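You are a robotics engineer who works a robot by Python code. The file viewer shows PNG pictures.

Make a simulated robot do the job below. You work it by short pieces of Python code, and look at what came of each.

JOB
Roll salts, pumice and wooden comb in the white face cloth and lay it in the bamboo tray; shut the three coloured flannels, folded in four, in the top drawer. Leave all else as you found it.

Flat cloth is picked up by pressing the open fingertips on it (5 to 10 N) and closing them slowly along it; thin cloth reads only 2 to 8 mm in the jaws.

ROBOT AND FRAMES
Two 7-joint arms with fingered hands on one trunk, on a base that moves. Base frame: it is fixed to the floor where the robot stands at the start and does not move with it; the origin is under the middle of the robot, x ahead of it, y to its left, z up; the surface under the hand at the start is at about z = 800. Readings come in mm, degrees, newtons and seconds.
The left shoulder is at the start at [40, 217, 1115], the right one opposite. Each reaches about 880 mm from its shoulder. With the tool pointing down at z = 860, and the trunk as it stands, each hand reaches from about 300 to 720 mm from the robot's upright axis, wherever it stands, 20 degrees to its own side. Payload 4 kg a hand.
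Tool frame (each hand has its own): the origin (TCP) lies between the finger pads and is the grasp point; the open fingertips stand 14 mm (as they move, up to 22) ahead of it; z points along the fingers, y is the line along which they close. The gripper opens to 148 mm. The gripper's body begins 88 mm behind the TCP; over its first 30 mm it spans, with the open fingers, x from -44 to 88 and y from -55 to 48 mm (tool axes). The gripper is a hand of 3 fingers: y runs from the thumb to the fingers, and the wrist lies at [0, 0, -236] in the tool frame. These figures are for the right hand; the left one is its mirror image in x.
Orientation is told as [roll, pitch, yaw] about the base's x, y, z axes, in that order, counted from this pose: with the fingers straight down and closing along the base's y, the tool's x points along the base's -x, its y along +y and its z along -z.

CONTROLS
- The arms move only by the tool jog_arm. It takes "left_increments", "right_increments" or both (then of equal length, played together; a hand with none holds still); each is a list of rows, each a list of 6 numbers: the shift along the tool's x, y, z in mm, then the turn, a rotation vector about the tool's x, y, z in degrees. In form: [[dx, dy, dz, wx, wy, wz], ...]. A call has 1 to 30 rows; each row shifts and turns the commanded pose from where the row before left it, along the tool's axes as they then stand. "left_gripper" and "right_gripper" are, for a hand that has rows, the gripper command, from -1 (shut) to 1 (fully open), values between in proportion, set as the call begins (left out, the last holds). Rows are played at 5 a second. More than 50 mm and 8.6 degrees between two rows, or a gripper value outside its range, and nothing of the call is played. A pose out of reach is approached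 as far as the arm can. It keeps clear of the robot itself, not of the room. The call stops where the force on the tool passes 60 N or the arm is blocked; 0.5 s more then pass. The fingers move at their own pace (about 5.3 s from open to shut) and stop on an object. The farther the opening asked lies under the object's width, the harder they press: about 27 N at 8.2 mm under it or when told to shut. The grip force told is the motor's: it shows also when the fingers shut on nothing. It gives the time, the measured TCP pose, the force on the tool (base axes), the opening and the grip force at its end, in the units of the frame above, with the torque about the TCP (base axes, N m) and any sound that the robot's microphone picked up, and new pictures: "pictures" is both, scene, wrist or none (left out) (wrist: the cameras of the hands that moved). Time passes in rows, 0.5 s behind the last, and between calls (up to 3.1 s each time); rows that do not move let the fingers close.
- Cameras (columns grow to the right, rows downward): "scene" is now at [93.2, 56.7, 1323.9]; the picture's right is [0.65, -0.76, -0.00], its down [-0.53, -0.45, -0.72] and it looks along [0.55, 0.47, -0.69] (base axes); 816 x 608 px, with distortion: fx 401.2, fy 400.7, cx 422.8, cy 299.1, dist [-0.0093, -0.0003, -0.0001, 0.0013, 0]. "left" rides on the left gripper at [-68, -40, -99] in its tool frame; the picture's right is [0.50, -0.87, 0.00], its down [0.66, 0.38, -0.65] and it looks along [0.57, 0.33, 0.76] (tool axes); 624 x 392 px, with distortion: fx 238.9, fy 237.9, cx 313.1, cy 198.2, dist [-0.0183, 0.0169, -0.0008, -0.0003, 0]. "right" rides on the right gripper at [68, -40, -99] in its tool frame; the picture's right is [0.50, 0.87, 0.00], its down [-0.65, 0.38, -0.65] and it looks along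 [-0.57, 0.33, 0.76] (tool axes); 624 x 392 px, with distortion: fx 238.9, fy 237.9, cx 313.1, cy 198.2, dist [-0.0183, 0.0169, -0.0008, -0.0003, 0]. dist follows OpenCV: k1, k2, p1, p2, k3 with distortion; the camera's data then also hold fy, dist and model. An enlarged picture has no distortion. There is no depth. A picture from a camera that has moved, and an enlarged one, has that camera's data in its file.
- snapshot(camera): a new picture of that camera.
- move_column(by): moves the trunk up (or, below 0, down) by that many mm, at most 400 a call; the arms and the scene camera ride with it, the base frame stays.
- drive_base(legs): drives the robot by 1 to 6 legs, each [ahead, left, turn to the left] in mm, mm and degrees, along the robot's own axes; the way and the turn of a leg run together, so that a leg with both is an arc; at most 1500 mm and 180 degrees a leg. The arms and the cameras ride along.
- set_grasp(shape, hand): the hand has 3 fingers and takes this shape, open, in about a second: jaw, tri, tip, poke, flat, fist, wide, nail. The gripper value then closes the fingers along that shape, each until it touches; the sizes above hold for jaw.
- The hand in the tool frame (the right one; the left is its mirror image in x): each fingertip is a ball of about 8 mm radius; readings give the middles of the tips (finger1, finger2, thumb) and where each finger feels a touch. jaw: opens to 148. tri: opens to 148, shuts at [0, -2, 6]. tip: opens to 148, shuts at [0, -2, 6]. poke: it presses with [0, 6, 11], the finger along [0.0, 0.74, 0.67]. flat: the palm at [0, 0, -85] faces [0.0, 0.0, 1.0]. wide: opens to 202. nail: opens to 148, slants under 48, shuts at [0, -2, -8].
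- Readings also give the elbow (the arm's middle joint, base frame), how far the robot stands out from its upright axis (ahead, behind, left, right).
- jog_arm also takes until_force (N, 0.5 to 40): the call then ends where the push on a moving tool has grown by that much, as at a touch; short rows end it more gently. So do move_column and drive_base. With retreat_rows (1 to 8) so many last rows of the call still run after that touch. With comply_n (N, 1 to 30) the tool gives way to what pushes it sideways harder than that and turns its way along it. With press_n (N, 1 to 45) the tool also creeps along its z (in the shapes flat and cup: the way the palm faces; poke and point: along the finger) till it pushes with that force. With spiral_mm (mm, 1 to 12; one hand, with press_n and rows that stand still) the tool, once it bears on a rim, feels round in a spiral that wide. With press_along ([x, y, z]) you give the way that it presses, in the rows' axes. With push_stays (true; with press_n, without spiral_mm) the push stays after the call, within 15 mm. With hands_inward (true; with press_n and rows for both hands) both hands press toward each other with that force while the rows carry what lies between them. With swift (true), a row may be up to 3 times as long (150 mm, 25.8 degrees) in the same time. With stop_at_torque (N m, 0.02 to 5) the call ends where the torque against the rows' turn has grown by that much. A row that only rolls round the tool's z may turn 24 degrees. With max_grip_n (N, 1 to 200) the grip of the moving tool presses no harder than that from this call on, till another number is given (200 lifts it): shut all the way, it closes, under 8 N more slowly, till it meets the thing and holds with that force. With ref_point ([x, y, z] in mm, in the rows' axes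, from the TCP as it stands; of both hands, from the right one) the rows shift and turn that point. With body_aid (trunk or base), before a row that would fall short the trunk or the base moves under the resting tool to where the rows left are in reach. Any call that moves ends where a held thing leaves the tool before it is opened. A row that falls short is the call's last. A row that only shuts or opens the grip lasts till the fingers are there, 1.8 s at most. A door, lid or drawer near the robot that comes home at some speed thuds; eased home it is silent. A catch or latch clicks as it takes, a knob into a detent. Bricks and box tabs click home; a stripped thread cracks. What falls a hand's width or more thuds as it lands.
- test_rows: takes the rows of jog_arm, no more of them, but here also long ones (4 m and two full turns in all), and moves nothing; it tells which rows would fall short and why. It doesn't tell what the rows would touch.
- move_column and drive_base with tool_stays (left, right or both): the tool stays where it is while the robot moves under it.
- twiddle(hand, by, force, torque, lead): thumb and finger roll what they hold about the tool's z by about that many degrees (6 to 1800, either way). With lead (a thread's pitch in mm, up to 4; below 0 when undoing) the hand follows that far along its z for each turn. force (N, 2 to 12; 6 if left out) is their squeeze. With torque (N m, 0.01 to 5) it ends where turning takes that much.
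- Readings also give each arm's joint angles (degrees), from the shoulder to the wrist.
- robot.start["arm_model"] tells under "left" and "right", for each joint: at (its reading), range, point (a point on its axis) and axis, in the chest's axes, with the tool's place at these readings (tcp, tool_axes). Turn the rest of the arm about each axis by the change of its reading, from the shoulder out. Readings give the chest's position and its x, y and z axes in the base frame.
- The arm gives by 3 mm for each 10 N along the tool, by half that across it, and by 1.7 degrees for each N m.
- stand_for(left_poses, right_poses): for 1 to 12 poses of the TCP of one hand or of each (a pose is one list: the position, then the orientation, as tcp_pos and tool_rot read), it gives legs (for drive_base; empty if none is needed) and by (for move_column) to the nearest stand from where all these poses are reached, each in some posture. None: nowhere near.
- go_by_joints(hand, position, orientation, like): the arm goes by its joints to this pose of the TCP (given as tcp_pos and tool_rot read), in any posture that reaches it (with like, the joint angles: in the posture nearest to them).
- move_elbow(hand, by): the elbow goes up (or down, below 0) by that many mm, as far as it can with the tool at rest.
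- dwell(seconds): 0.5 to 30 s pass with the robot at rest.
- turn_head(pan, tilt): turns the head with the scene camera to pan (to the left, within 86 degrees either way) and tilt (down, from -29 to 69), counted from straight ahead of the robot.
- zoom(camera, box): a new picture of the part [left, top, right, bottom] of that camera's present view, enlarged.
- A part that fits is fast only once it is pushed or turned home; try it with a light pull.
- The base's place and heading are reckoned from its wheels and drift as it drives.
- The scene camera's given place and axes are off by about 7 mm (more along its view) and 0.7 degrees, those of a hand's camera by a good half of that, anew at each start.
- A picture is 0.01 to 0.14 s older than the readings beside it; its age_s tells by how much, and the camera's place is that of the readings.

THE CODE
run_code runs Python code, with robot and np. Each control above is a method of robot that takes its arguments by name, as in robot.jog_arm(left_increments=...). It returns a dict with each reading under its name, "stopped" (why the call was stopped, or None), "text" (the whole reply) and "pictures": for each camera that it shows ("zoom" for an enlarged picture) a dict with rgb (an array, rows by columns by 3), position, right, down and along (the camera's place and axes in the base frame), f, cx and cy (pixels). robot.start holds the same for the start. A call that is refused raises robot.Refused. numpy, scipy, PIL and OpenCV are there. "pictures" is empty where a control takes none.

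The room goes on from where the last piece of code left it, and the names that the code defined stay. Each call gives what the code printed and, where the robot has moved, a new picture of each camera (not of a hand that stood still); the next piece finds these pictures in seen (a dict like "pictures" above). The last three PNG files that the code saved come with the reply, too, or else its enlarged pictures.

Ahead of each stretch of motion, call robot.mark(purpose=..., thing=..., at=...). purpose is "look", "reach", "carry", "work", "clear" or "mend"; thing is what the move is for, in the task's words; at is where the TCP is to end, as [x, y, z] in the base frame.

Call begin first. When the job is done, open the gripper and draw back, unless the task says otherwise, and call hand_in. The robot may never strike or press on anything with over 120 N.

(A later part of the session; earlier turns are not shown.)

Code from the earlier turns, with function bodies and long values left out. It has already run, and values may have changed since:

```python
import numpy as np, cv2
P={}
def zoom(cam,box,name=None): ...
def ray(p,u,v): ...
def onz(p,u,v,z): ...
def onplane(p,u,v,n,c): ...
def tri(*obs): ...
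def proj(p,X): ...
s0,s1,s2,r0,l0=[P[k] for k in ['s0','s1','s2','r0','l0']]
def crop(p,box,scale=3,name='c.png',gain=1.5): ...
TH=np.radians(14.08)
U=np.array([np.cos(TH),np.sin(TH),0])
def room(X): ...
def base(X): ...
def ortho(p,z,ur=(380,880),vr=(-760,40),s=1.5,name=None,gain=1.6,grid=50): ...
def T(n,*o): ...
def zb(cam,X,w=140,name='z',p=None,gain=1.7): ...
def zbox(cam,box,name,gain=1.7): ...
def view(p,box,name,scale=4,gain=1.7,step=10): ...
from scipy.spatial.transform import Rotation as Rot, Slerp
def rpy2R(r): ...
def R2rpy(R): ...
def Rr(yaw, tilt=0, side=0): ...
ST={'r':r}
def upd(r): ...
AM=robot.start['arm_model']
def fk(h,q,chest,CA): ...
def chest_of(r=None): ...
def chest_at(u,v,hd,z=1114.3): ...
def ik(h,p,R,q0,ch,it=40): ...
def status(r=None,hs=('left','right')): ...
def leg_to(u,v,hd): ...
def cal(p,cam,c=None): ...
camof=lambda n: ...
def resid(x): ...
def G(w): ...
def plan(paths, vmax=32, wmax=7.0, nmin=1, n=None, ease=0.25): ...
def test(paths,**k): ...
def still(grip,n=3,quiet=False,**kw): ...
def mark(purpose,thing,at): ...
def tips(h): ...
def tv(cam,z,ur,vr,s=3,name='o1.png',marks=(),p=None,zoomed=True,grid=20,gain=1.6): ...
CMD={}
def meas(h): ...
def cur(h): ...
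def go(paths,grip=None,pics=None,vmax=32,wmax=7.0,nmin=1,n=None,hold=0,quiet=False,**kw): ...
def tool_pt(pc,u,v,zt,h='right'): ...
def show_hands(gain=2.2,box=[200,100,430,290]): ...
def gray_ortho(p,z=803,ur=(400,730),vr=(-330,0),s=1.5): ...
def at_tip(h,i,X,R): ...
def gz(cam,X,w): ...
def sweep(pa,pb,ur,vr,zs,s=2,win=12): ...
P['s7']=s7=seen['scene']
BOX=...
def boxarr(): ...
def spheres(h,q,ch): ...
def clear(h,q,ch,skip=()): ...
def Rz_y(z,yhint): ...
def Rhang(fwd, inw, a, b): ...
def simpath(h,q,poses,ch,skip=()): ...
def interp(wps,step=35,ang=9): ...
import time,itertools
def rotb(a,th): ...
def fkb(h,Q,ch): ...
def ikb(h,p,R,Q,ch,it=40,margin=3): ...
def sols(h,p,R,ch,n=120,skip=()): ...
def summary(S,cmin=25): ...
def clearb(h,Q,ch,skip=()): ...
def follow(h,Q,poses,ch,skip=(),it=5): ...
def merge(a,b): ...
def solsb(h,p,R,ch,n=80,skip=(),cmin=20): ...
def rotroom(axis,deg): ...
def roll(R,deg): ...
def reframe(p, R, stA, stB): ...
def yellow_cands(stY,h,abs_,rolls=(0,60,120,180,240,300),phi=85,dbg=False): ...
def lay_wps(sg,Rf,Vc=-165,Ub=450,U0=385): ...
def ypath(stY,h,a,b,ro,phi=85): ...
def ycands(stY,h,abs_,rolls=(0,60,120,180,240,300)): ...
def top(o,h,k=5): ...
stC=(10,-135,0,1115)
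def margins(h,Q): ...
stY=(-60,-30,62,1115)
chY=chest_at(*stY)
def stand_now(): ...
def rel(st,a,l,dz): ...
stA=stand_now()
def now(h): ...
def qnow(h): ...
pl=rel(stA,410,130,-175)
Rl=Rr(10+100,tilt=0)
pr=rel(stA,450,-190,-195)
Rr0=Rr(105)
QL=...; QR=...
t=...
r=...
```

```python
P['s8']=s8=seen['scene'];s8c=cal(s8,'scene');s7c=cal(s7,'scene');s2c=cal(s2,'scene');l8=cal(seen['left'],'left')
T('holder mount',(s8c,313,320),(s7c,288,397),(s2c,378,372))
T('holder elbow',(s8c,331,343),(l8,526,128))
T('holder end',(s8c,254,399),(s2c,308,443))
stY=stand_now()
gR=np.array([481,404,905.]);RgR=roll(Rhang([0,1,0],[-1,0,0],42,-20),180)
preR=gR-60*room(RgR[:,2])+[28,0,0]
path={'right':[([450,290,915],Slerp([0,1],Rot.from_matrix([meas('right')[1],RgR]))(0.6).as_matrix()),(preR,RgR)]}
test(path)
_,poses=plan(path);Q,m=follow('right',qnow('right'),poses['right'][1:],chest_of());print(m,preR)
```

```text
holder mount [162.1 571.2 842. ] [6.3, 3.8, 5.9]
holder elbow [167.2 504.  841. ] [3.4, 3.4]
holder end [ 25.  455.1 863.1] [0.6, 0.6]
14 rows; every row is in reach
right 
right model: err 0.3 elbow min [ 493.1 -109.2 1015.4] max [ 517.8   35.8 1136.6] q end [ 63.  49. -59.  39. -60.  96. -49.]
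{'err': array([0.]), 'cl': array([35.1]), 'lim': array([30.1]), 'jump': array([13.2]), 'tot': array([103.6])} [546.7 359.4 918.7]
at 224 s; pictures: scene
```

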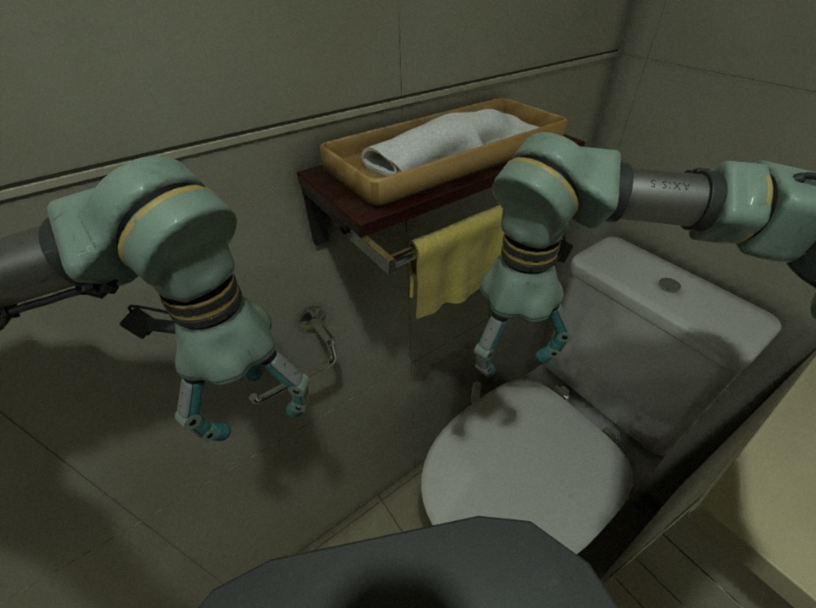

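```python
BOX['paper']=([10,470,770],[190,582,875])
mark('reach','yellow flannel, far corner',gR)
r=go(path,pics='both')
print(tips('right'))
qy2=cal(zbox('scene',[380,180,580,329],'zy2'),'scene')
```

```text
t 227.9 stopped: None
right tcp [546.6 359.8 919.2] z [-0.63, 0.74, -0.23] y [-0.7, -0.67, -0.25] F [ 0.8  0.7 -0.2] w 71.2 gf 0.1 elb [ 495.2  -14.9 1014. ] q [ 62.  50. -57.  44. -60.  94. -46.]
robot [-56.6 -31.3] hd 62.0 chest z 1117.3 out [680.0, 280.0, 460.0, 630.0]
[[541.  349.9 876.9]
 [514.1 349.7 947.2]
 [573.4 393.  929.4]]
at 228 s; pictures: scene, right, zy2.png
```

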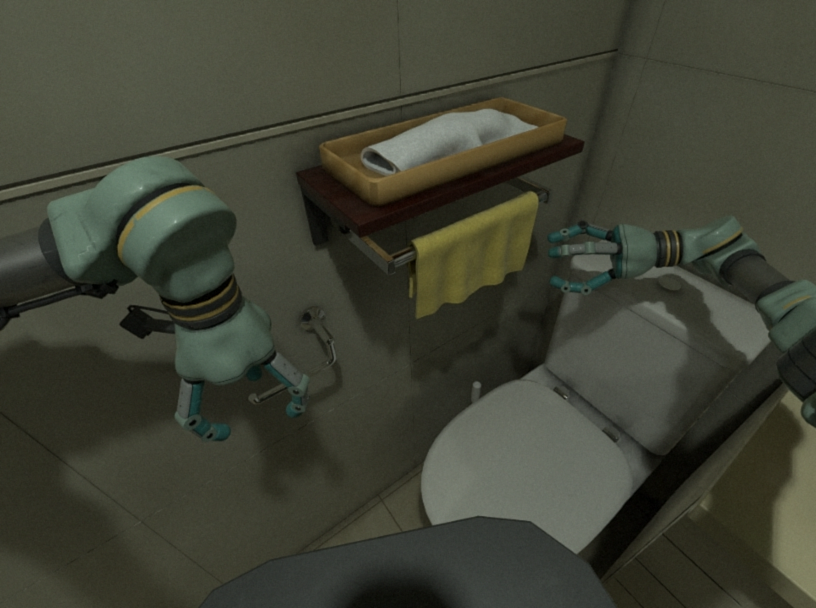

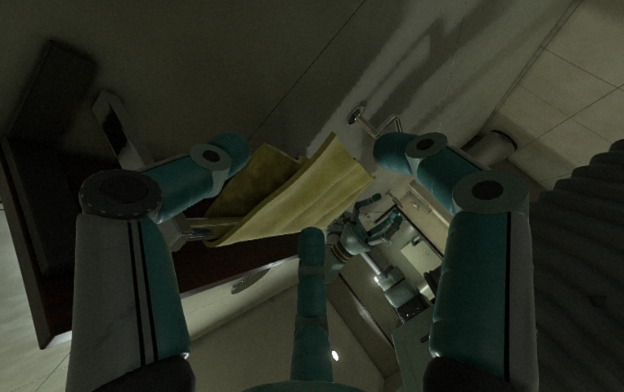

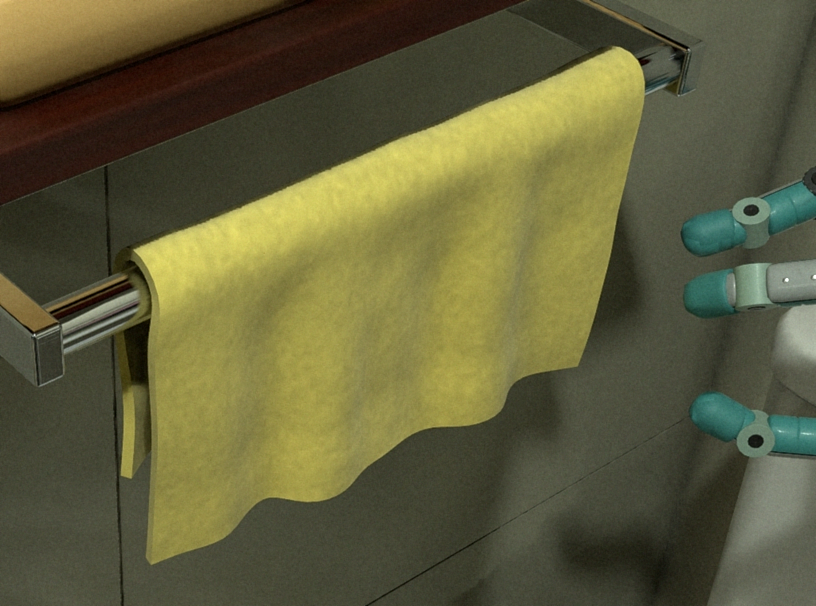

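```python
gL=np.array([285,410,913.]);RgL=roll(Rhang([0,1,0],[1,0,0],45,-20),180)
preL=gL-50*room(RgL[:,2])+[-20,0,0]
Qp,e=ikb('left',base(preL),RgL,np.array([[62,9,-92,126,31,-126,22.]]),chest_of());print(Qp,e,clearb('left',Qp,chest_of()))
Qs=qnow('left')+(Qp-qnow('left'))*np.linspace(0,1,21)[:,None];print(clearb('left',Qs,chest_of()).round(0));print(room(fkb('left',Qs,chest_of())[0])[::4])
mark('reach','yellow flannel, near corner',gL)
try:
    r=upd(robot.go_by_joints(hand='left',position=base(preL).tolist(),orientation=R2rpy(RgL).tolist(),like=Qp[0].tolist()));CMD.pop('left',None);status()
except robot.Refused as ex: print('refused',ex)
```

```text
[[  61.9   10.9  -92.4  127.3   30.2 -126.4   22.2]] [0.] [59.4]
[36. 36. 36. 37. 38. 39. 41. 43. 45. 48. 51. 54. 58. 62. 66. 71. 69. 66. 66. 69. 59.]
[[  22.1  386.7  943.2]
 [ 131.   246.5  942.8]
 [ 212.5  153.7 1045.1]
 [ 282.9  213.4 1108.9]
 [ 298.5  324.7 1031.5]
 [ 231.8  374.6  925.1]]
t 235.4 stopped: None
left tcp [231.6 374.7 925.3] z [0.67, 0.7, -0.24] y [0.66, -0.71, -0.24] F [-0.7 -1.  -0.2] w 71.5 gf 0.2 elb [-120.   401.2  924. ] q [  58.   11.  -88.  129.   28. -126.   17.]
right tcp [546.3 359.7 918.9] z [-0.63, 0.74, -0.23] y [-0.7, -0.67, -0.25] F [ 1.3  1.  -0.3] w 71.2 gf 0.1 elb [ 496.   -16.1 1012. ] q [ 62.  51. -57.  44. -60.  93. -46.]
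robot [-56.6 -31.3] hd 62.0 chest z 1114.3 out [680.0, 280.0, 320.0, 630.0]
at 235 s; pictures: scene, left
```

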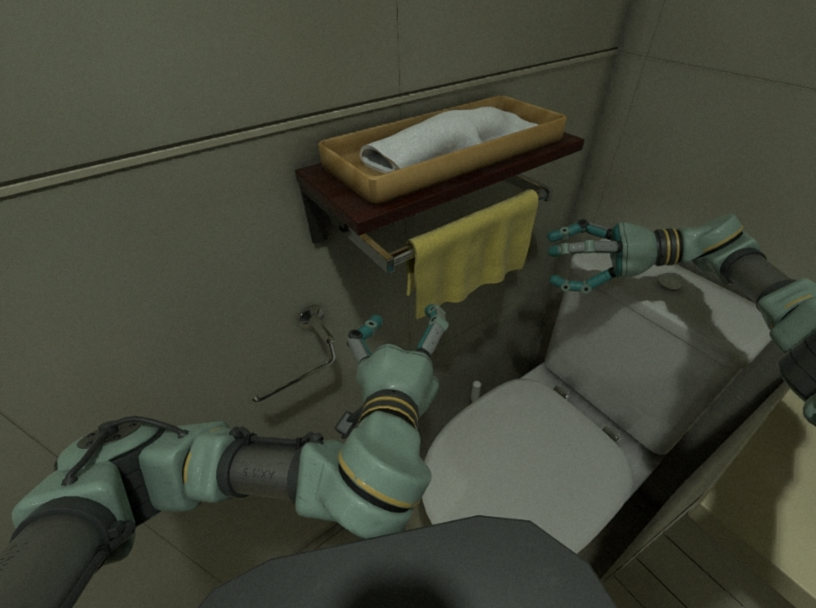

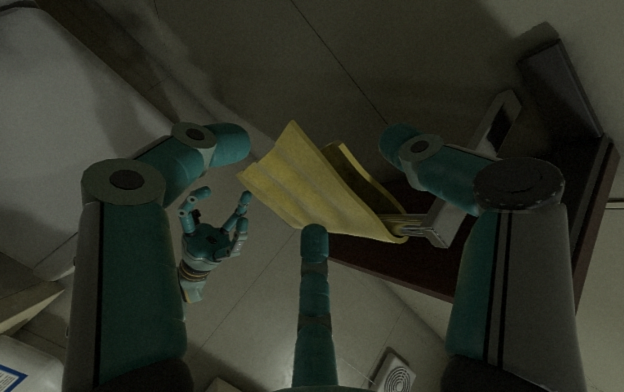

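```python
ql_=cal(zbox('left',[220,100,420,226],'zl',gain=2.5),'left');qr_=cal(zbox('right',[210,110,410,236],'zr',gain=2.5),'right')
```

```text
at 235 s; pictures: zl.png, zr.png
```

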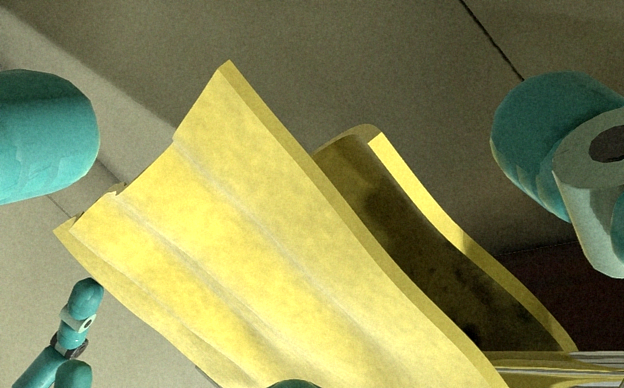

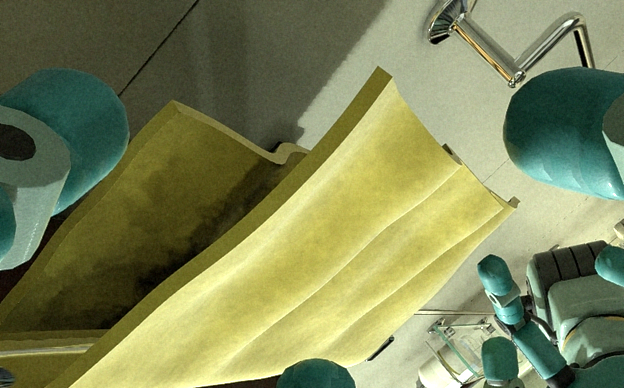

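```python
T('near front corner',(ql_,224,65),(qy2,150,563),(qr_,516,203))
T('near front corner 2',(ql_,224,65),(qy2,150,563))
T('near back corner',(ql_,374,137),(qy2,126,478))
T('far front corner',(qr_,385,72),(qy2,579,366),(ql_,55,231))
T('far front corner 2',(qr_,385,72),(qy2,579,366))
print('far back',[room(onplane(qr_,174,103,U,u)) for u in(495,505)])
print('near edge',[room(onplane(ql_,*uv,U,270)) for uv in[(224,65),(265,112),(310,163)]])
print('far edge',[room(onplane(qr_,*uv,U,498)) for uv in[(385,72),(350,115),(300,167)]])
print('near bottom',[room(onz(qy2,*uv,897)) for uv in[(150,563),(190,552),(225,538),(262,498)]])
print('far bottom',[room(onz(qy2,*uv,889)) for uv in[(579,366),(545,372),(515,382)]])
```

```text
near front corner [276.1 412.7 893.8] [1.2, 1.4, 1.0]
near front corner 2 [277.6 414.2 892.9] [0.8, 0.8]
near back corner [275.2 428.  929.6] [1.5, 1.5]
far front corner [503.1 396.2 890.2] [1.3, 1.1, 1.2]
far front corner 2 [502.8 397.  889.9] [1.0, 1.0]
far back [array([495. , 443.7, 938.6]), array([505. , 435.8, 935.4])]
near edge [array([270. , 409.5, 892.6]), array([270. , 409.2, 906.2]), array([270. , 408.9, 921.7])]
far edge [array([498. , 400.3, 890.7]), array([498. , 399.1, 903.8]), array([498. , 399.1, 921.8])]
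near bottom [array([275. , 411.8, 897. ]), array([290.5, 406.9, 897. ]), array([305.8, 404.5, 897. ]), array([331.8, 412.7, 897. ])]
far bottom [array([502.7, 396.6, 889. ]), array([487.8, 403.1, 889. ]), array([472.3, 406.5, 889. ])]
at 235 s; pictures: none, as the robot has not moved
```

```python
gL=np.array([296,407,908.])-6*room(RgL[:,2]);gR=np.array([483,402,905.])-6*room(RgR[:,2])
path={'left':[(gL+[-22,-4,2],RgL),(gL,RgL)],'right':[(gR+[22,-4,2],RgR),(gR,RgR)]}
r=go(path,grip={'left':60,'right':60},vmax=14,pics='both')
print(tips('left'),tips('right'))
show_hands(box=[190,90,440,270],gain=2.2)
stC=(10,-135,0,1115);stY=stand_now();phi=85
def ywps(sg,g,Rg):
    Rf=rotroom([0,0,1],-90)@rotroom([1,0,0],-phi)@Rg
    L0=(np.array([stC[0]+375,stC[1]+sg*97,990.]),Rf)
    return [(g+[0,-135,10],rotroom([1,0,0],-phi*.6)@Rg),reframe(*L0,stC,stY[:3]+(1115,))],Rf
wL,RfL=ywps(1,gL,RgL);wR,RfR=ywps(-1,gR,RgR)
test({'left':wL,'right':wR})
```

```text
t 237.2 stopped: None
left tcp [291.4 402.7 909. ] z [0.66, 0.71, -0.24] y [0.67, -0.7, -0.24] F [-1.2 -1.2 -0.5] w 59.2 gf 0.0 elb [-88.2 404.6 952. ] q [  64.    7.  -92.  114.   24. -112.   17.]
right tcp [486.4 397.  906.3] z [-0.63, 0.74, -0.23] y [-0.7, -0.67, -0.25] F [ 1.6  1.3 -1.2] w 58.8 gf 0.0 elb [490.4 -22.  990. ] q [ 57.  50. -54.  59. -57.  76. -34.]
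robot [-56.6 -31.3] hd 62.0 chest z 1113.8 out [680.0, 280.0, 290.0, 570.0]
[[297.2 393.5 873.7]
 [319.1 393.5 934.5]
 [270.3 433.  917.4]] [[481.  388.7 870.2]
 [458.2 388.7 931.5]
 [509.  426.9 914.8]]
20 rows; every row is in reach
left 
left model: err 0.2 elbow min [-267.9  303.4  879.4] max [-27.6 432.5 951.3] q end [  54.   33.  -25.  120.  153. -130.   14.]
right model: err 0.3 elbow min [493.7 -83.1 993.9] max [ 519.5   -1.9 1095.5] q end [ 83.  52. -70. 121. -87.  85. 112.]
at 237 s; pictures: scene, right, left, hands.png
```

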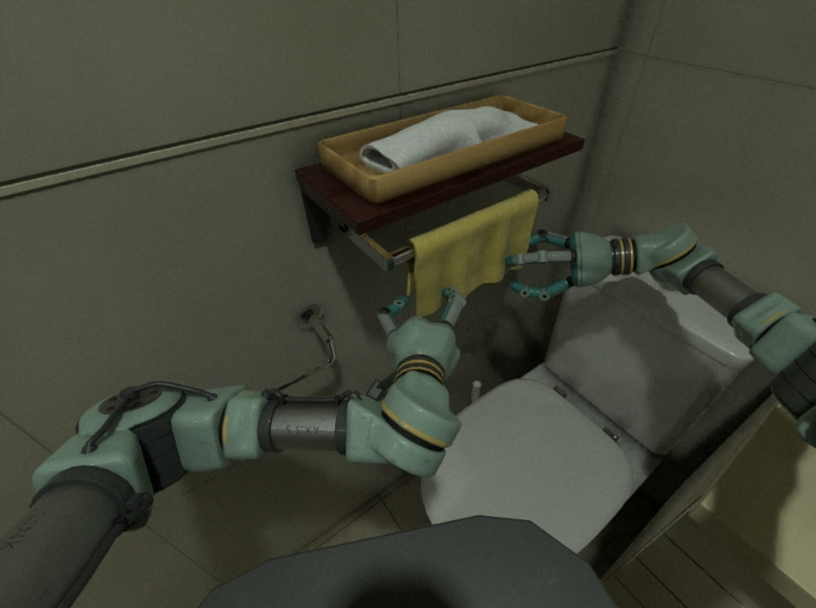

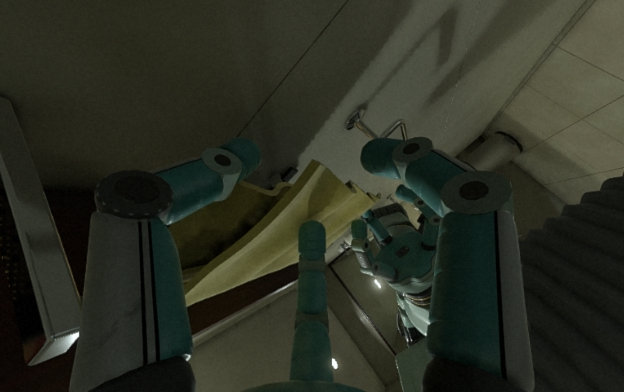

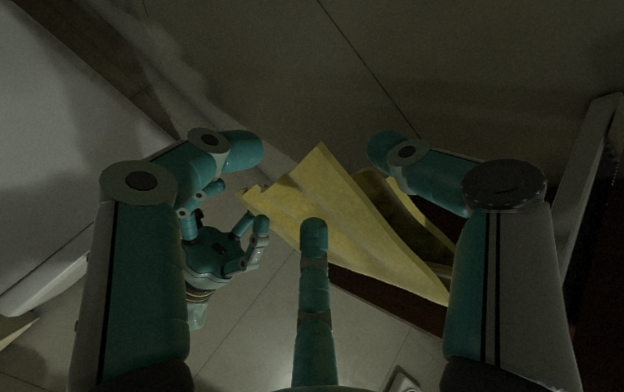

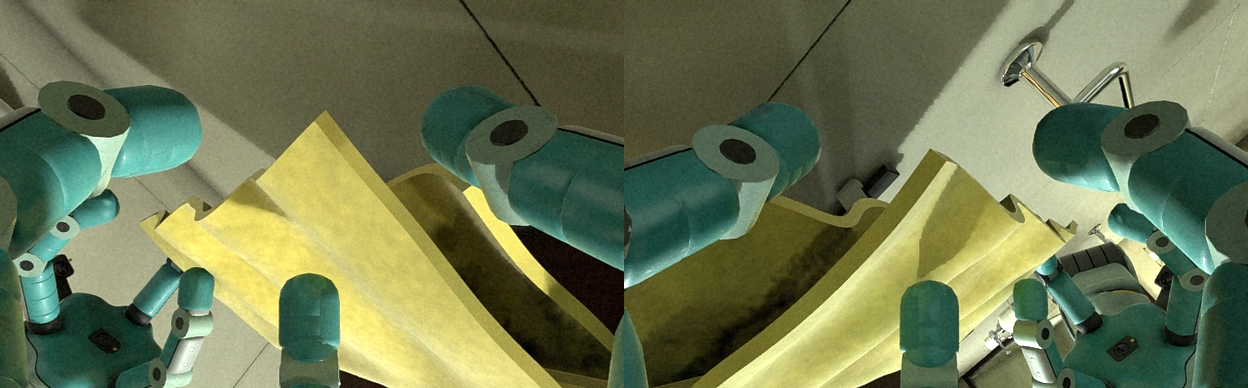

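```python
r=still({'left':0,'right':0},n=13,pictures='both')
print(r['left_fingertips'],r['right_fingertips'])
show_hands(box=[220,100,420,250],gain=2.2)
zbox('scene',[380,200,580,349],'zq')
```

```text
t 242.6 stopped: None
left tcp [291.4 402.8 909.1] z [0.66, 0.71, -0.24] y [0.67, -0.7, -0.24] F [-1.4 -1.3 -0.5] w 0.0 gf 27.1 elb [-88.2 404.6 952. ] q [  64.    7.  -92.  114.   24. -112.   17.]
right tcp [486.1 397.1 906.3] z [-0.63, 0.74, -0.23] y [-0.7, -0.67, -0.25] F [ 1.7  1.3 -1.2] w 0.0 gf 26.9 elb [490.4 -22.  990. ] q [ 57.  50. -54.  59. -57.  76. -34.]
robot [-56.6 -31.3] hd 62.0 chest z 1113.8 out [670.0, 280.0, 290.0, 560.0]
[[-6.4, 4.5, 7.5], [7.4, 5.6, 7.0], [-0.3, -8.0, 6.0]] [[6.3, 4.9, 7.2], [-5.9, 4.8, 7.6], [-0.7, -8.5, 7.6]]
at 243 s; pictures: scene, right, left, hands.png, zq.png
```

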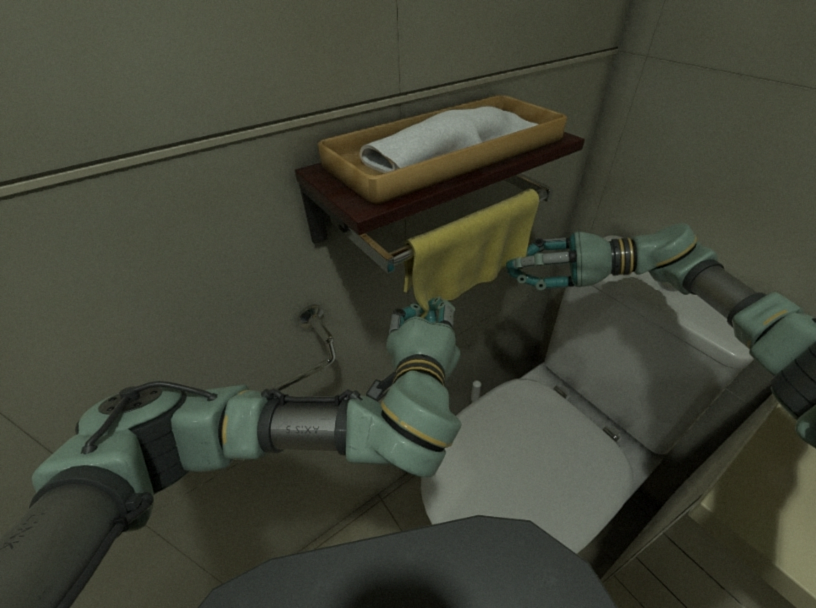

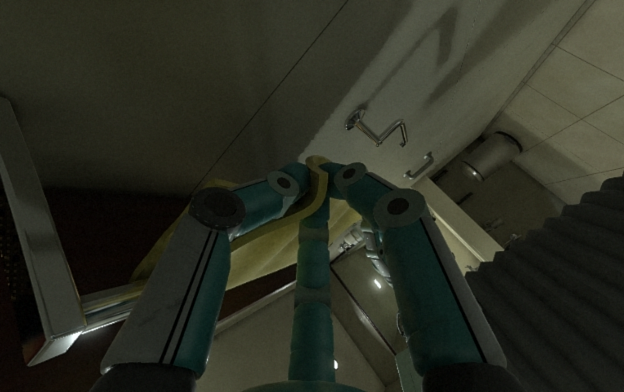

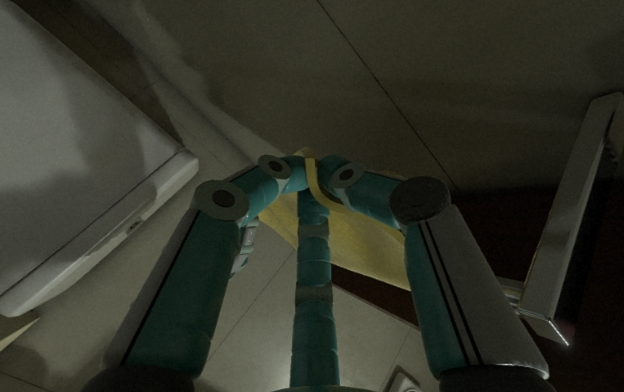

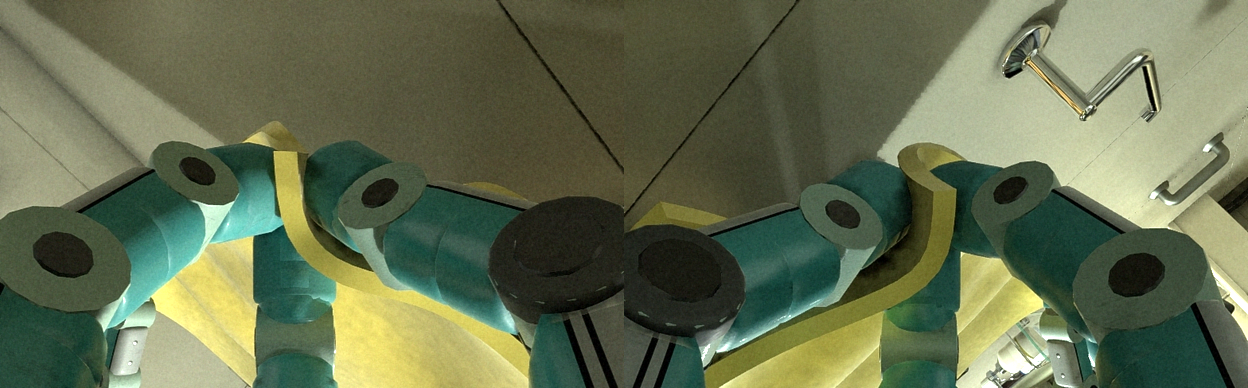

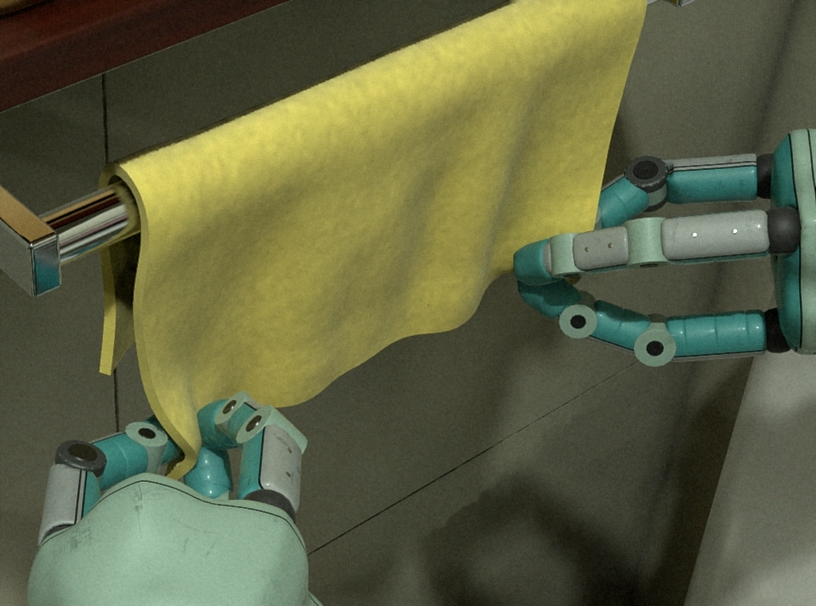

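```python
mark('carry','yellow flannel',wR[1][0])
r=go({'left':wL[:1],'right':wR[:1]},vmax=14,wmax=5,pics='both')
```

```text
t 246.0 stopped: None
left tcp [293.  267.8 919.2] z [0.66, 0.26, -0.71] y [0.67, -0.63, 0.39] F [-1.2 -0.7 -0.1] w 0.0 gf 26.9 elb [-34.4 339.6 909. ] q [  53.   -6.  -62.  121.   73. -134.   39.]
right tcp [487.2 263.2 915.9] z [-0.63, 0.29, -0.72] y [-0.7, -0.62, 0.36] F [ 0.8  1.3 -0.7] w 0.0 gf 27.0 elb [ 517.   -63.7 1084. ] q [ 79.  62. -77.  72. -85. 104.   5.]
robot [-56.6 -31.3] hd 62.0 chest z 1114.4 out [580.0, 280.0, 280.0, 590.0]
at 246 s; pictures: scene, right, left
```

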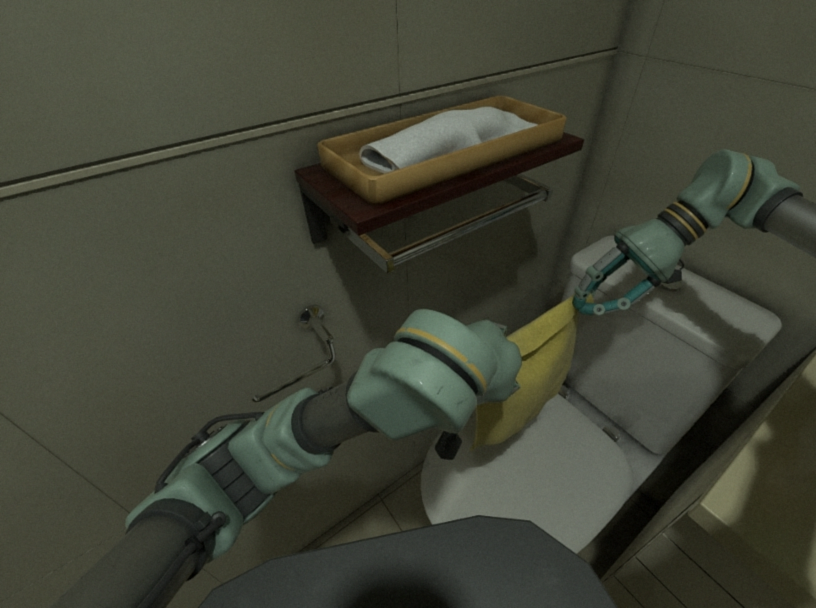

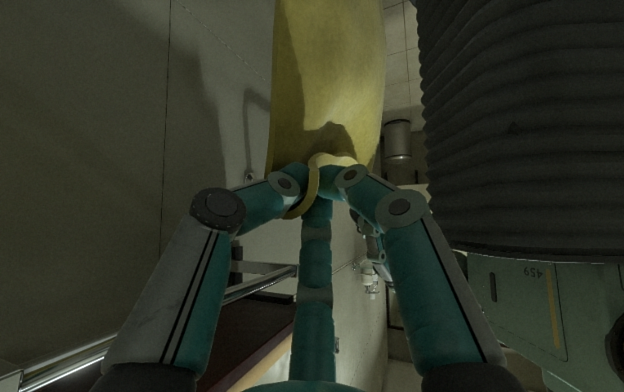

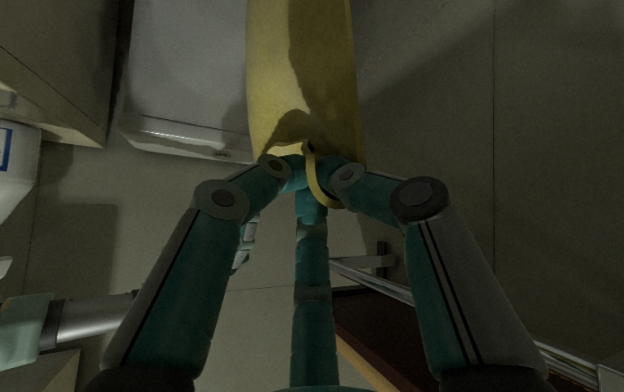

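```python
path={'left':wL[1:],'right':wR[1:]}
test(path)
r=go(path,vmax=24,wmax=5)
for h in('left','right'):
    print(h,[round(clearb(h,qnow(h),chest_at(*(np.array(stY)*(1-f)+f*np.array(stC))))[0]) for f in np.linspace(0,1,7)])
```

```text
12 rows; every row is in reach
left 
left model: err 0.0 elbow min [-286.1  346.   909.8] max [-42.  437.  968.2] q end [  56.   37.  -30.  120.  149. -121.    7.]
right model: err 0.2 elbow min [ 509.   -76.  1082.9] max [ 519.8   -2.7 1098.2] q end [ 84.  52. -71. 121. -87.  84. 112.]
t 254.5 stopped: None
left tcp [ 33.3 345.8 990.2] z [0.5, -0.47, -0.73] y [0.44, -0.58, 0.68] F [-0.1  0.1  0.5] w 0.0 gf 26.7 elb [-286.8  439.   969. ] q [  56.   36.  -29.  121.  150. -121.    8.]
right tcp [205.8 252.4 989.3] z [-0.64, 0.15, -0.76] y [-0.76, 0.04, 0.65] F [-1.   1.1 -2.8] w 0.0 gf 27.2 elb [ 509.3   -8.2 1106. ] q [ 86.  53. -73. 122. -85.  83. 112.]
robot [-56.6 -31.3] hd 62.0 chest z 1114.9 out [480.0, 280.0, 500.0, 560.0]
left [69, 56, 22, 0, 10, -8, 53]
right [124, 117, 129, 157, 171, 122, 46]
at 255 s; pictures: scene, right, left
```

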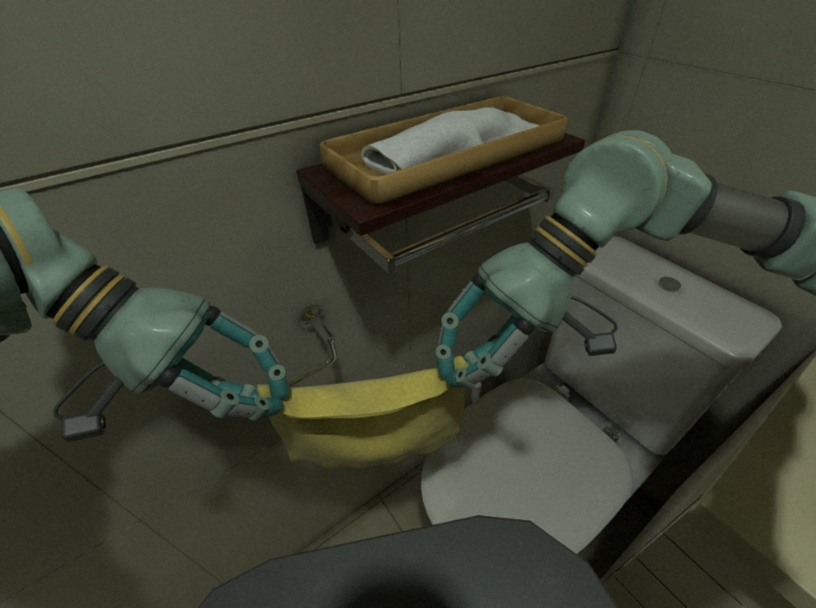

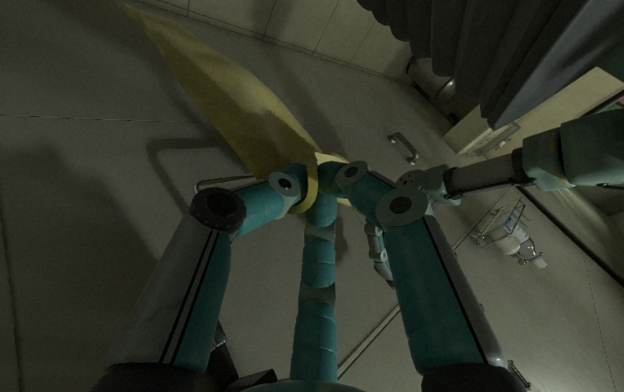

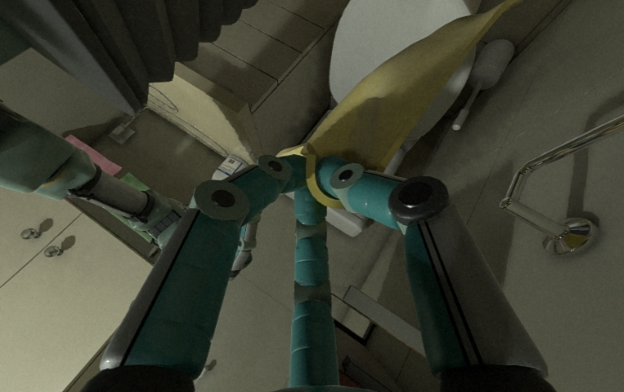

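```python
def leg_between(A,B):
    d=np.array(B[:2])-np.array(A[:2]);dth=np.radians(B[2]-A[2]);a=np.radians(A[2])+dth/2;c,s=np.cos(a),np.sin(a)
    l=np.array([c*d[0]+s*d[1],-s*d[0]+c*d[1]])/np.sinc(dth/2/np.pi);return [float(l[0]),float(l[1]),float(np.degrees(dth))]
def arc(A,leg,n=10):
    o=[]
    for f in np.linspace(0,1,n):
        dth=np.radians(leg[2])*f;a=np.radians(A[2])+dth/2;c,s=np.cos(a),np.sin(a);k=f*np.sinc(dth/2/np.pi)
        o.append((A[0]+k*(c*leg[0]-s*leg[1]),A[1]+k*(s*leg[0]+c*leg[1]),A[2]+leg[2]*f,A[3]))
    return o
def drive_check(stands):
    A=stand_now();legs=[];cl={'left':[],'right':[]}
    for B in stands:
        leg=leg_between(A,B);legs.append(leg);S=arc(A,leg)
        for h in cl: cl[h]+=[round(clearb(h,qnow(h),chest_at(*s))[0]) for s in S]
        A=S[-1]
    print(cl);return legs
legs=drive_check([(-20,-150,35),(10,-140,0)]);print(legs)
```

```text
{'left': [69, 73, 75, 79, 74, 64, 45, 37, 41, 57, 57, 55, 49, 44, 32, 12, 9, 22, 39, 58], 'right': [124, 117, 111, 109, 108, 110, 114, 119, 127, 137, 137, 150, 165, 166, 160, 133, 107, 83, 61, 41]}
[[-65.28992288813322, -107.06959765217559, -27.019999999999996], [32.115581407187946, 0.524106499095727, -35.0]]
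at 255 s; pictures: none, as the robot has not moved
```

```python
for mid,end in[((-50,-165,35),(-35,-155,0)),((-60,-175,30),(-30,-160,1))]:
    legs=drive_check([mid,end])
stC=(-30,-160,1,1115)
def Rlay(Rg,phi): return rotroom([0,0,1],-90)@rotroom([1,0,0],-phi)@Rg
for h,sg,Rg in(('left',1,RgL),('right',-1,RgR)):
    p0,R0_=reframe(*now(h),stand_now(),stC);v=-165+sg*97
    for ph in(85,65):
        L=[(p0,R0_),(np.array([440,v,990.]),Rlay(Rg,80)),(np.array([580,v,925.]),Rlay(Rg,ph)),(np.array([530,v,900.]),Rlay(Rg,80)),(np.array([465,v,830.]),Rlay(Rg,90))]
        Q,m=follow(h,qnow(h),interp(L),chest_at(*stC));print(h,ph,Q.round(0),{k:round(v[0]) for k,v in m.items()})
```

```text
{'left': [69, 75, 80, 86, 88, 82, 67, 61, 65, 78, 78, 76, 76, 73, 68, 48, 36, 39, 53, 72], 'right': [124, 119, 117, 117, 120, 124, 131, 140, 152, 165, 165, 180, 184, 172, 144, 116, 91, 67, 45, 26]}
{'left': [69, 74, 79, 85, 85, 68, 58, 61, 76, 86, 86, 87, 86, 78, 64, 48, 41, 45, 57, 72], 'right': [124, 119, 118, 120, 126, 134, 145, 159, 176, 184, 184, 184, 164, 141, 119, 98, 78, 60, 42, 26]}
left 85 [[  46.   20.  -26.   81.  134. -135.  -18.]] {'err': 0, 'cl': 52, 'lim': 16, 'jump': 16, 'tot': 114}
left 65 [[  46.   19.  -25.   81.  135. -137.  -17.]] {'err': 0, 'cl': 52, 'lim': 16, 'jump': 9, 'tot': 81}
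right 85 [[ 73.  41. -82.  85. -86.  83.  82.]] {'err': 0, 'cl': 35, 'lim': 29, 'jump': 14, 'tot': 104}
right 65 [[ 72.  41. -82.  85. -87.  83.  82.]] {'err': 0, 'cl': 35, 'lim': 29, 'jump': 7, 'tot': 61}
at 255 s; pictures: none, as the robot has not moved
```

```python
legs=drive_check([(-60,-170,30),(-30,-153,1)])
mark('carry','yellow flannel',[345,-245,990])
r=upd(robot.drive_base(legs=legs));status()
r=upd(robot.turn_head(pan=0,tilt=45))
```

```text
{'left': [69, 74, 78, 84, 84, 67, 56, 58, 72, 82, 82, 82, 81, 73, 60, 43, 36, 38, 50, 65], 'right': [124, 119, 118, 121, 126, 134, 145, 159, 176, 184, 184, 184, 170, 147, 125, 104, 85, 66, 49, 33]}
t 258.5 stopped: None
left tcp [338.8 -39.1 990. ] z [-0.16, -0.67, -0.73] y [-0.28, -0.67, 0.68] F [-0.2  0.1  0.7] w 0.0 gf 27.1 elb [260.2 285.3 969. ] q [  56.   36.  -29.  121.  149. -121.    8.]
right tcp [ 343.4 -235.3  989.3] z [-0.19, 0.62, -0.76] y [-0.34, 0.68, 0.65] F [ 2.2 -0.7 -0.1] w 0.0 gf 27.1 elb [ 269.  -629.3 1106. ] q [ 86.  53. -73. 122. -85.  83. 112.]
robot [ -28.7 -149.6] hd 1.9 chest z 1114.9 out [480.0, 280.0, 500.0, 560.0]
at 260 s; pictures: scene, right, left
```

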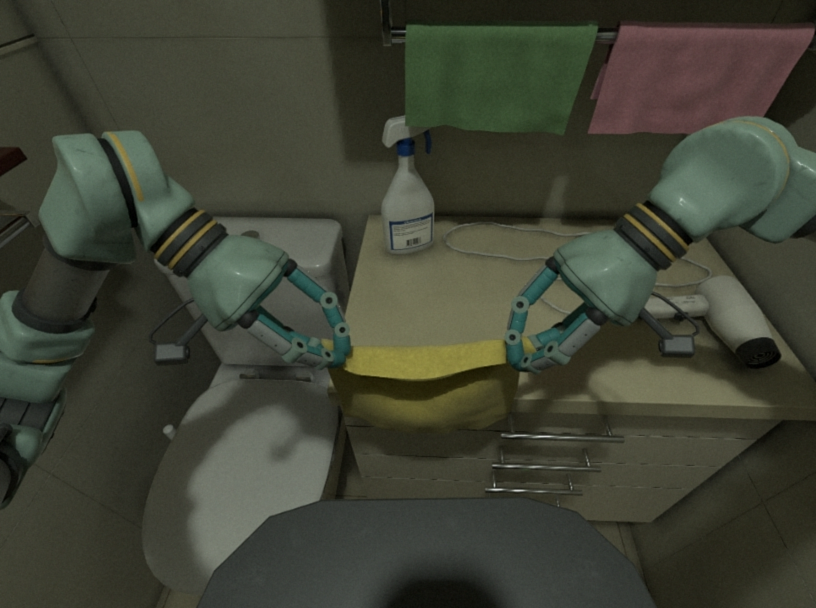

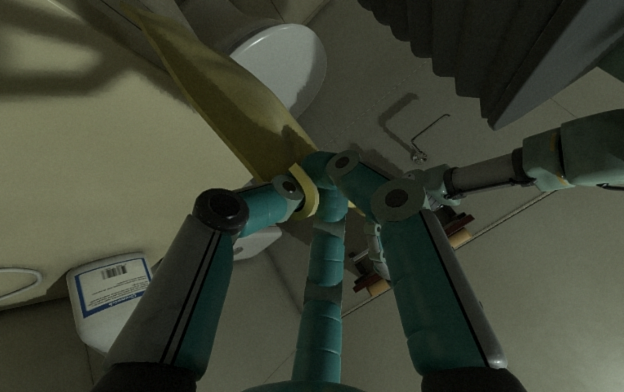

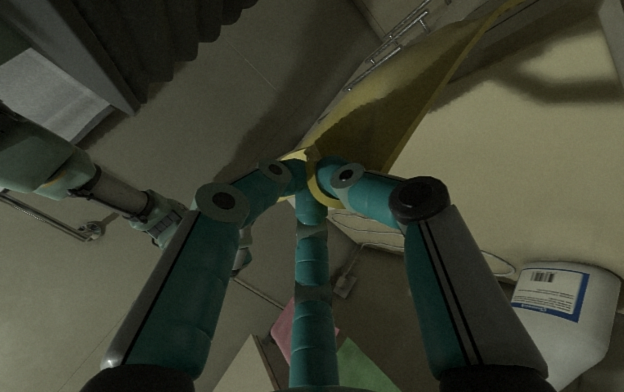

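```python
status()
print(tips('left')); print(tips('right'))
s=robot.snapshot(camera='scene'); l=robot.snapshot(camera='left'); r=robot.snapshot(camera='right')
from PIL import Image
Image.fromarray(s['pictures']['scene']['rgb']).save('s.png')
Image.fromarray(l['pictures']['left']['rgb']).save('l.png')
Image.fromarray(r['pictures']['right']['rgb']).save('r.png')
print(ST['r']['text'])
```

```text
t 259.9 stopped: None
left tcp [339.2 -39.4 989.7] z [-0.16, -0.67, -0.73] y [-0.28, -0.67, 0.68] F [-0.1  0.   0.3] w 0.0 gf 27.1 elb [260.2 285.3 968. ] q [  56.   36.  -29.  121.  149. -121.    8.]
right tcp [ 344.1 -235.5  989.1] z [-0.19, 0.62, -0.76] y [-0.34, 0.68, 0.65] F [ 1.6 -0.4 -0.4] w 0.0 gf 27.2 elb [ 269.2 -628.4 1106. ] q [ 86.  53. -73. 122. -85.  83. 112.]
robot [ -28.7 -149.6] hd 2.0 chest z 1114.9 out [480.0, 280.0, 500.0, 560.0]
[[331.9 -46.4 988.3]
 [342.4 -49.8 989.4]
 [340.2 -37.9 979.9]]
[[202.8 244.5 983.1]
 [198.1 246.  992.8]
 [204.6 254.6 983.3]]
clock: 259.9
left_tcp_pos: [338.6, 44.3, 989.7]
left_tool_rot: [43.3, 4.7, 175.8]
left_contact_force: [-0.1, 0.0, 0.3]
left_ft_torque: [0.01, -0.02, -0.05]
left_gripper_width: 0.0
left_finger_force: 27.1
left_shape: jaw
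left_fingertips: [[-4.8, 5.8, 6.9], [6.3, 5.9, 6.7], [-0.3, -8.0, 6.0]]
left_joint angles: [56.0, 36.5, -29.4, 121.2, 149.4, -121.2, 8.3]
left_elbow: [183.0, 340.0, 968.0]
right_tcp_pos: [391.0, -144.7, 989.1]
right_tool_rot: [40.4, -4.8, 36.6]
right_contact_force: [1.6, 0.0, -0.4]
right_ft_torque: [0.09, 0.24, 0.13]
right_gripper_width: 0.0
right_finger_force: 27.2
right_shape: jaw
right_fingertips: [[10.6, -3.3, 5.1], [9.0, 6.6, 1.0], [0.4, -4.0, 5.4]]
right_joint angles: [85.5, 53.1, -72.8, 122.2, -85.0, 82.6, 111.6]
right_elbow: [414.0, -544.0, 1106.0]
trunk travel left (down, up): [-286.0, 220.0]
robot x, y, heading: [8.6, -152.1, 16.1]
stands out: [480.0, 280.0, 500.0, 560.0]
chest position: [11.0, -149.4, 1114.9]
chest axes: [[0.9609, 0.277, -0.0042], [-0.277, 0.9609, 0.0002], [0.0041, 0.0009, 1.0]]
head pan, tilt: [0.1, 44.9]
at 264 s; pictures: s.png, l.png, r.png
```

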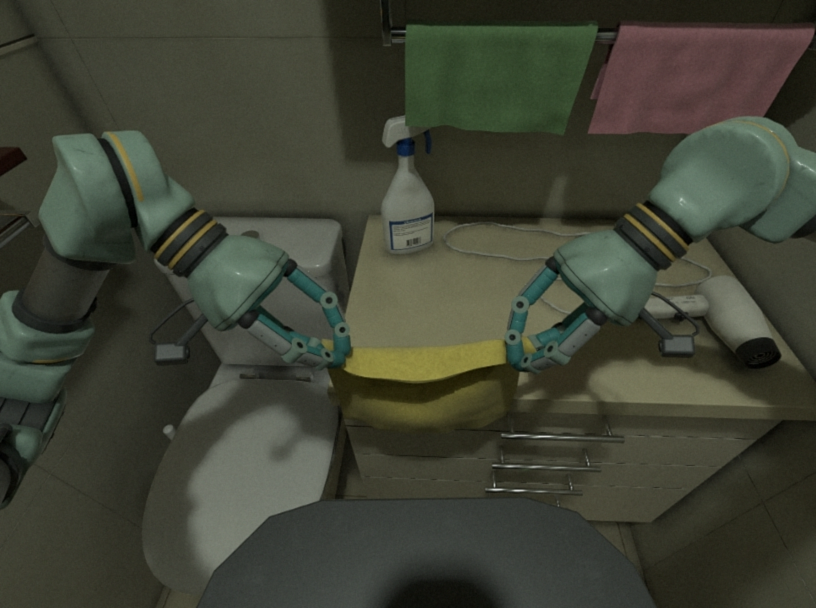

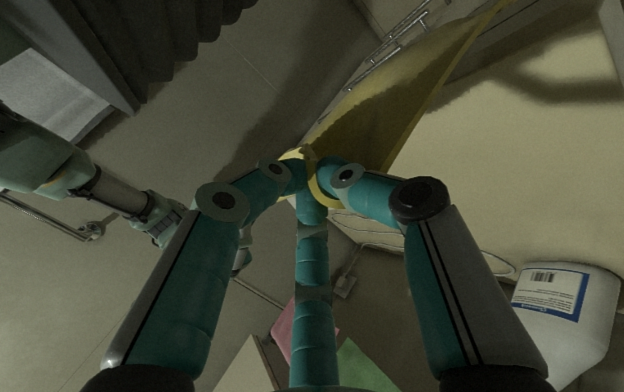

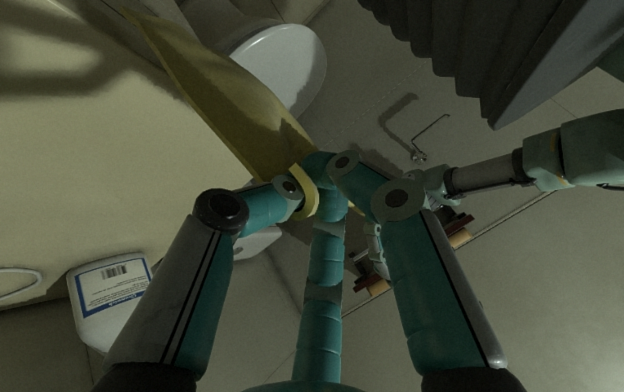

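```python
print(meas('right')); print(now('right')); print(CMD)
zbox('scene',[290,280,580,460],'z1.png',1.7)
show_hands()
```

```text
(array([ 391. , -144.7,  989.1]), array([[-0.8, -0.5, -0.3],
       [-0.6,  0.6,  0.6],
       [-0.1,  0.6, -0.8]]))
(array([ 344.1, -235.5,  989.1]), array([[-0.8, -0.5, -0.3],
       [-0.6,  0.6,  0.6],
       [-0.1,  0.6, -0.8]]))
{'right': (array([136.9, 296.6, 990. ]), array([[ 0.1, -0.8, -0.6],
       [-1. , -0.1, -0. ],
       [-0.1,  0.6, -0.8]]))}
at 268 s; pictures: z1.png.png, hands.png
```

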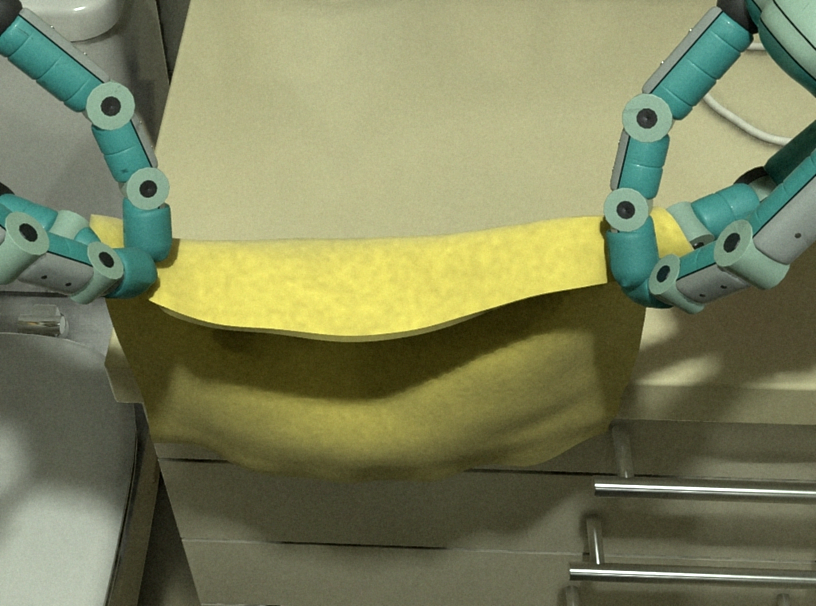

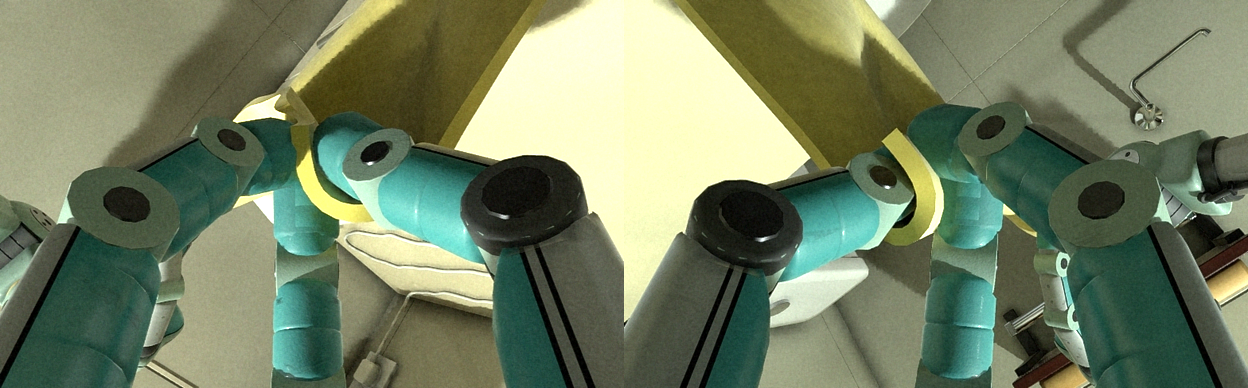

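```python
CMD.clear()
print(tips('right'))
print(BOX)
print(RgL,RgR)
```

```text
[[ 334.5 -238.6  982.2]
 [ 333.3 -233.8  991.9]
 [ 344.  -235.   982.4]]
{'counter': ([405, -735, 0], [875, 7, 800]), 'tank': ([671, 70, 0], [875, 450, 828]), 'bowl': ([188, 75, 0], [700, 465, 435]), 'shelf': ([186, 408, 1070], [590, 582, 1137]), 'yrail': ([226, 408, 1002], [540, 582, 1030]), 'cab': ([680, -735, 1245], [875, 12, 1900]), 'rail': ([688, -660, 1183], [715, -75, 1250]), 'spray': ([728, -152, 800], [812, -42, 1066]), 'dryer': ([460, -743, 800], [680, -620, 885]), 'dryerh': ([555, -640, 800], [615, -505, 850]), 'paper': ([10, 470, 770], [190, 582, 875]), 'lwall': ([-2000, 582, 0], [2000, 900, 3000]), 'rwall': ([-2000, -1100, 0], [2000, -743, 3000]), 'bwall': ([875, -2000, 0], [1200, 2000, 3000])}
[[ 0.3  0.8  0.5]
 [ 0.1 -0.5  0.8]
 [ 0.9 -0.2 -0.2]] [[ 0.3 -0.5 -0.8]
 [ 0.1 -0.8  0.6]
 [-0.9 -0.3 -0.2]]
at 268 s; pictures: none, as the robot has not moved
```

```python
tv('scene',800,(360,900),(-500,60),s=1.6,name='o1.png',zoomed=False)
```

```text
at 269 s; pictures: o1.png
```

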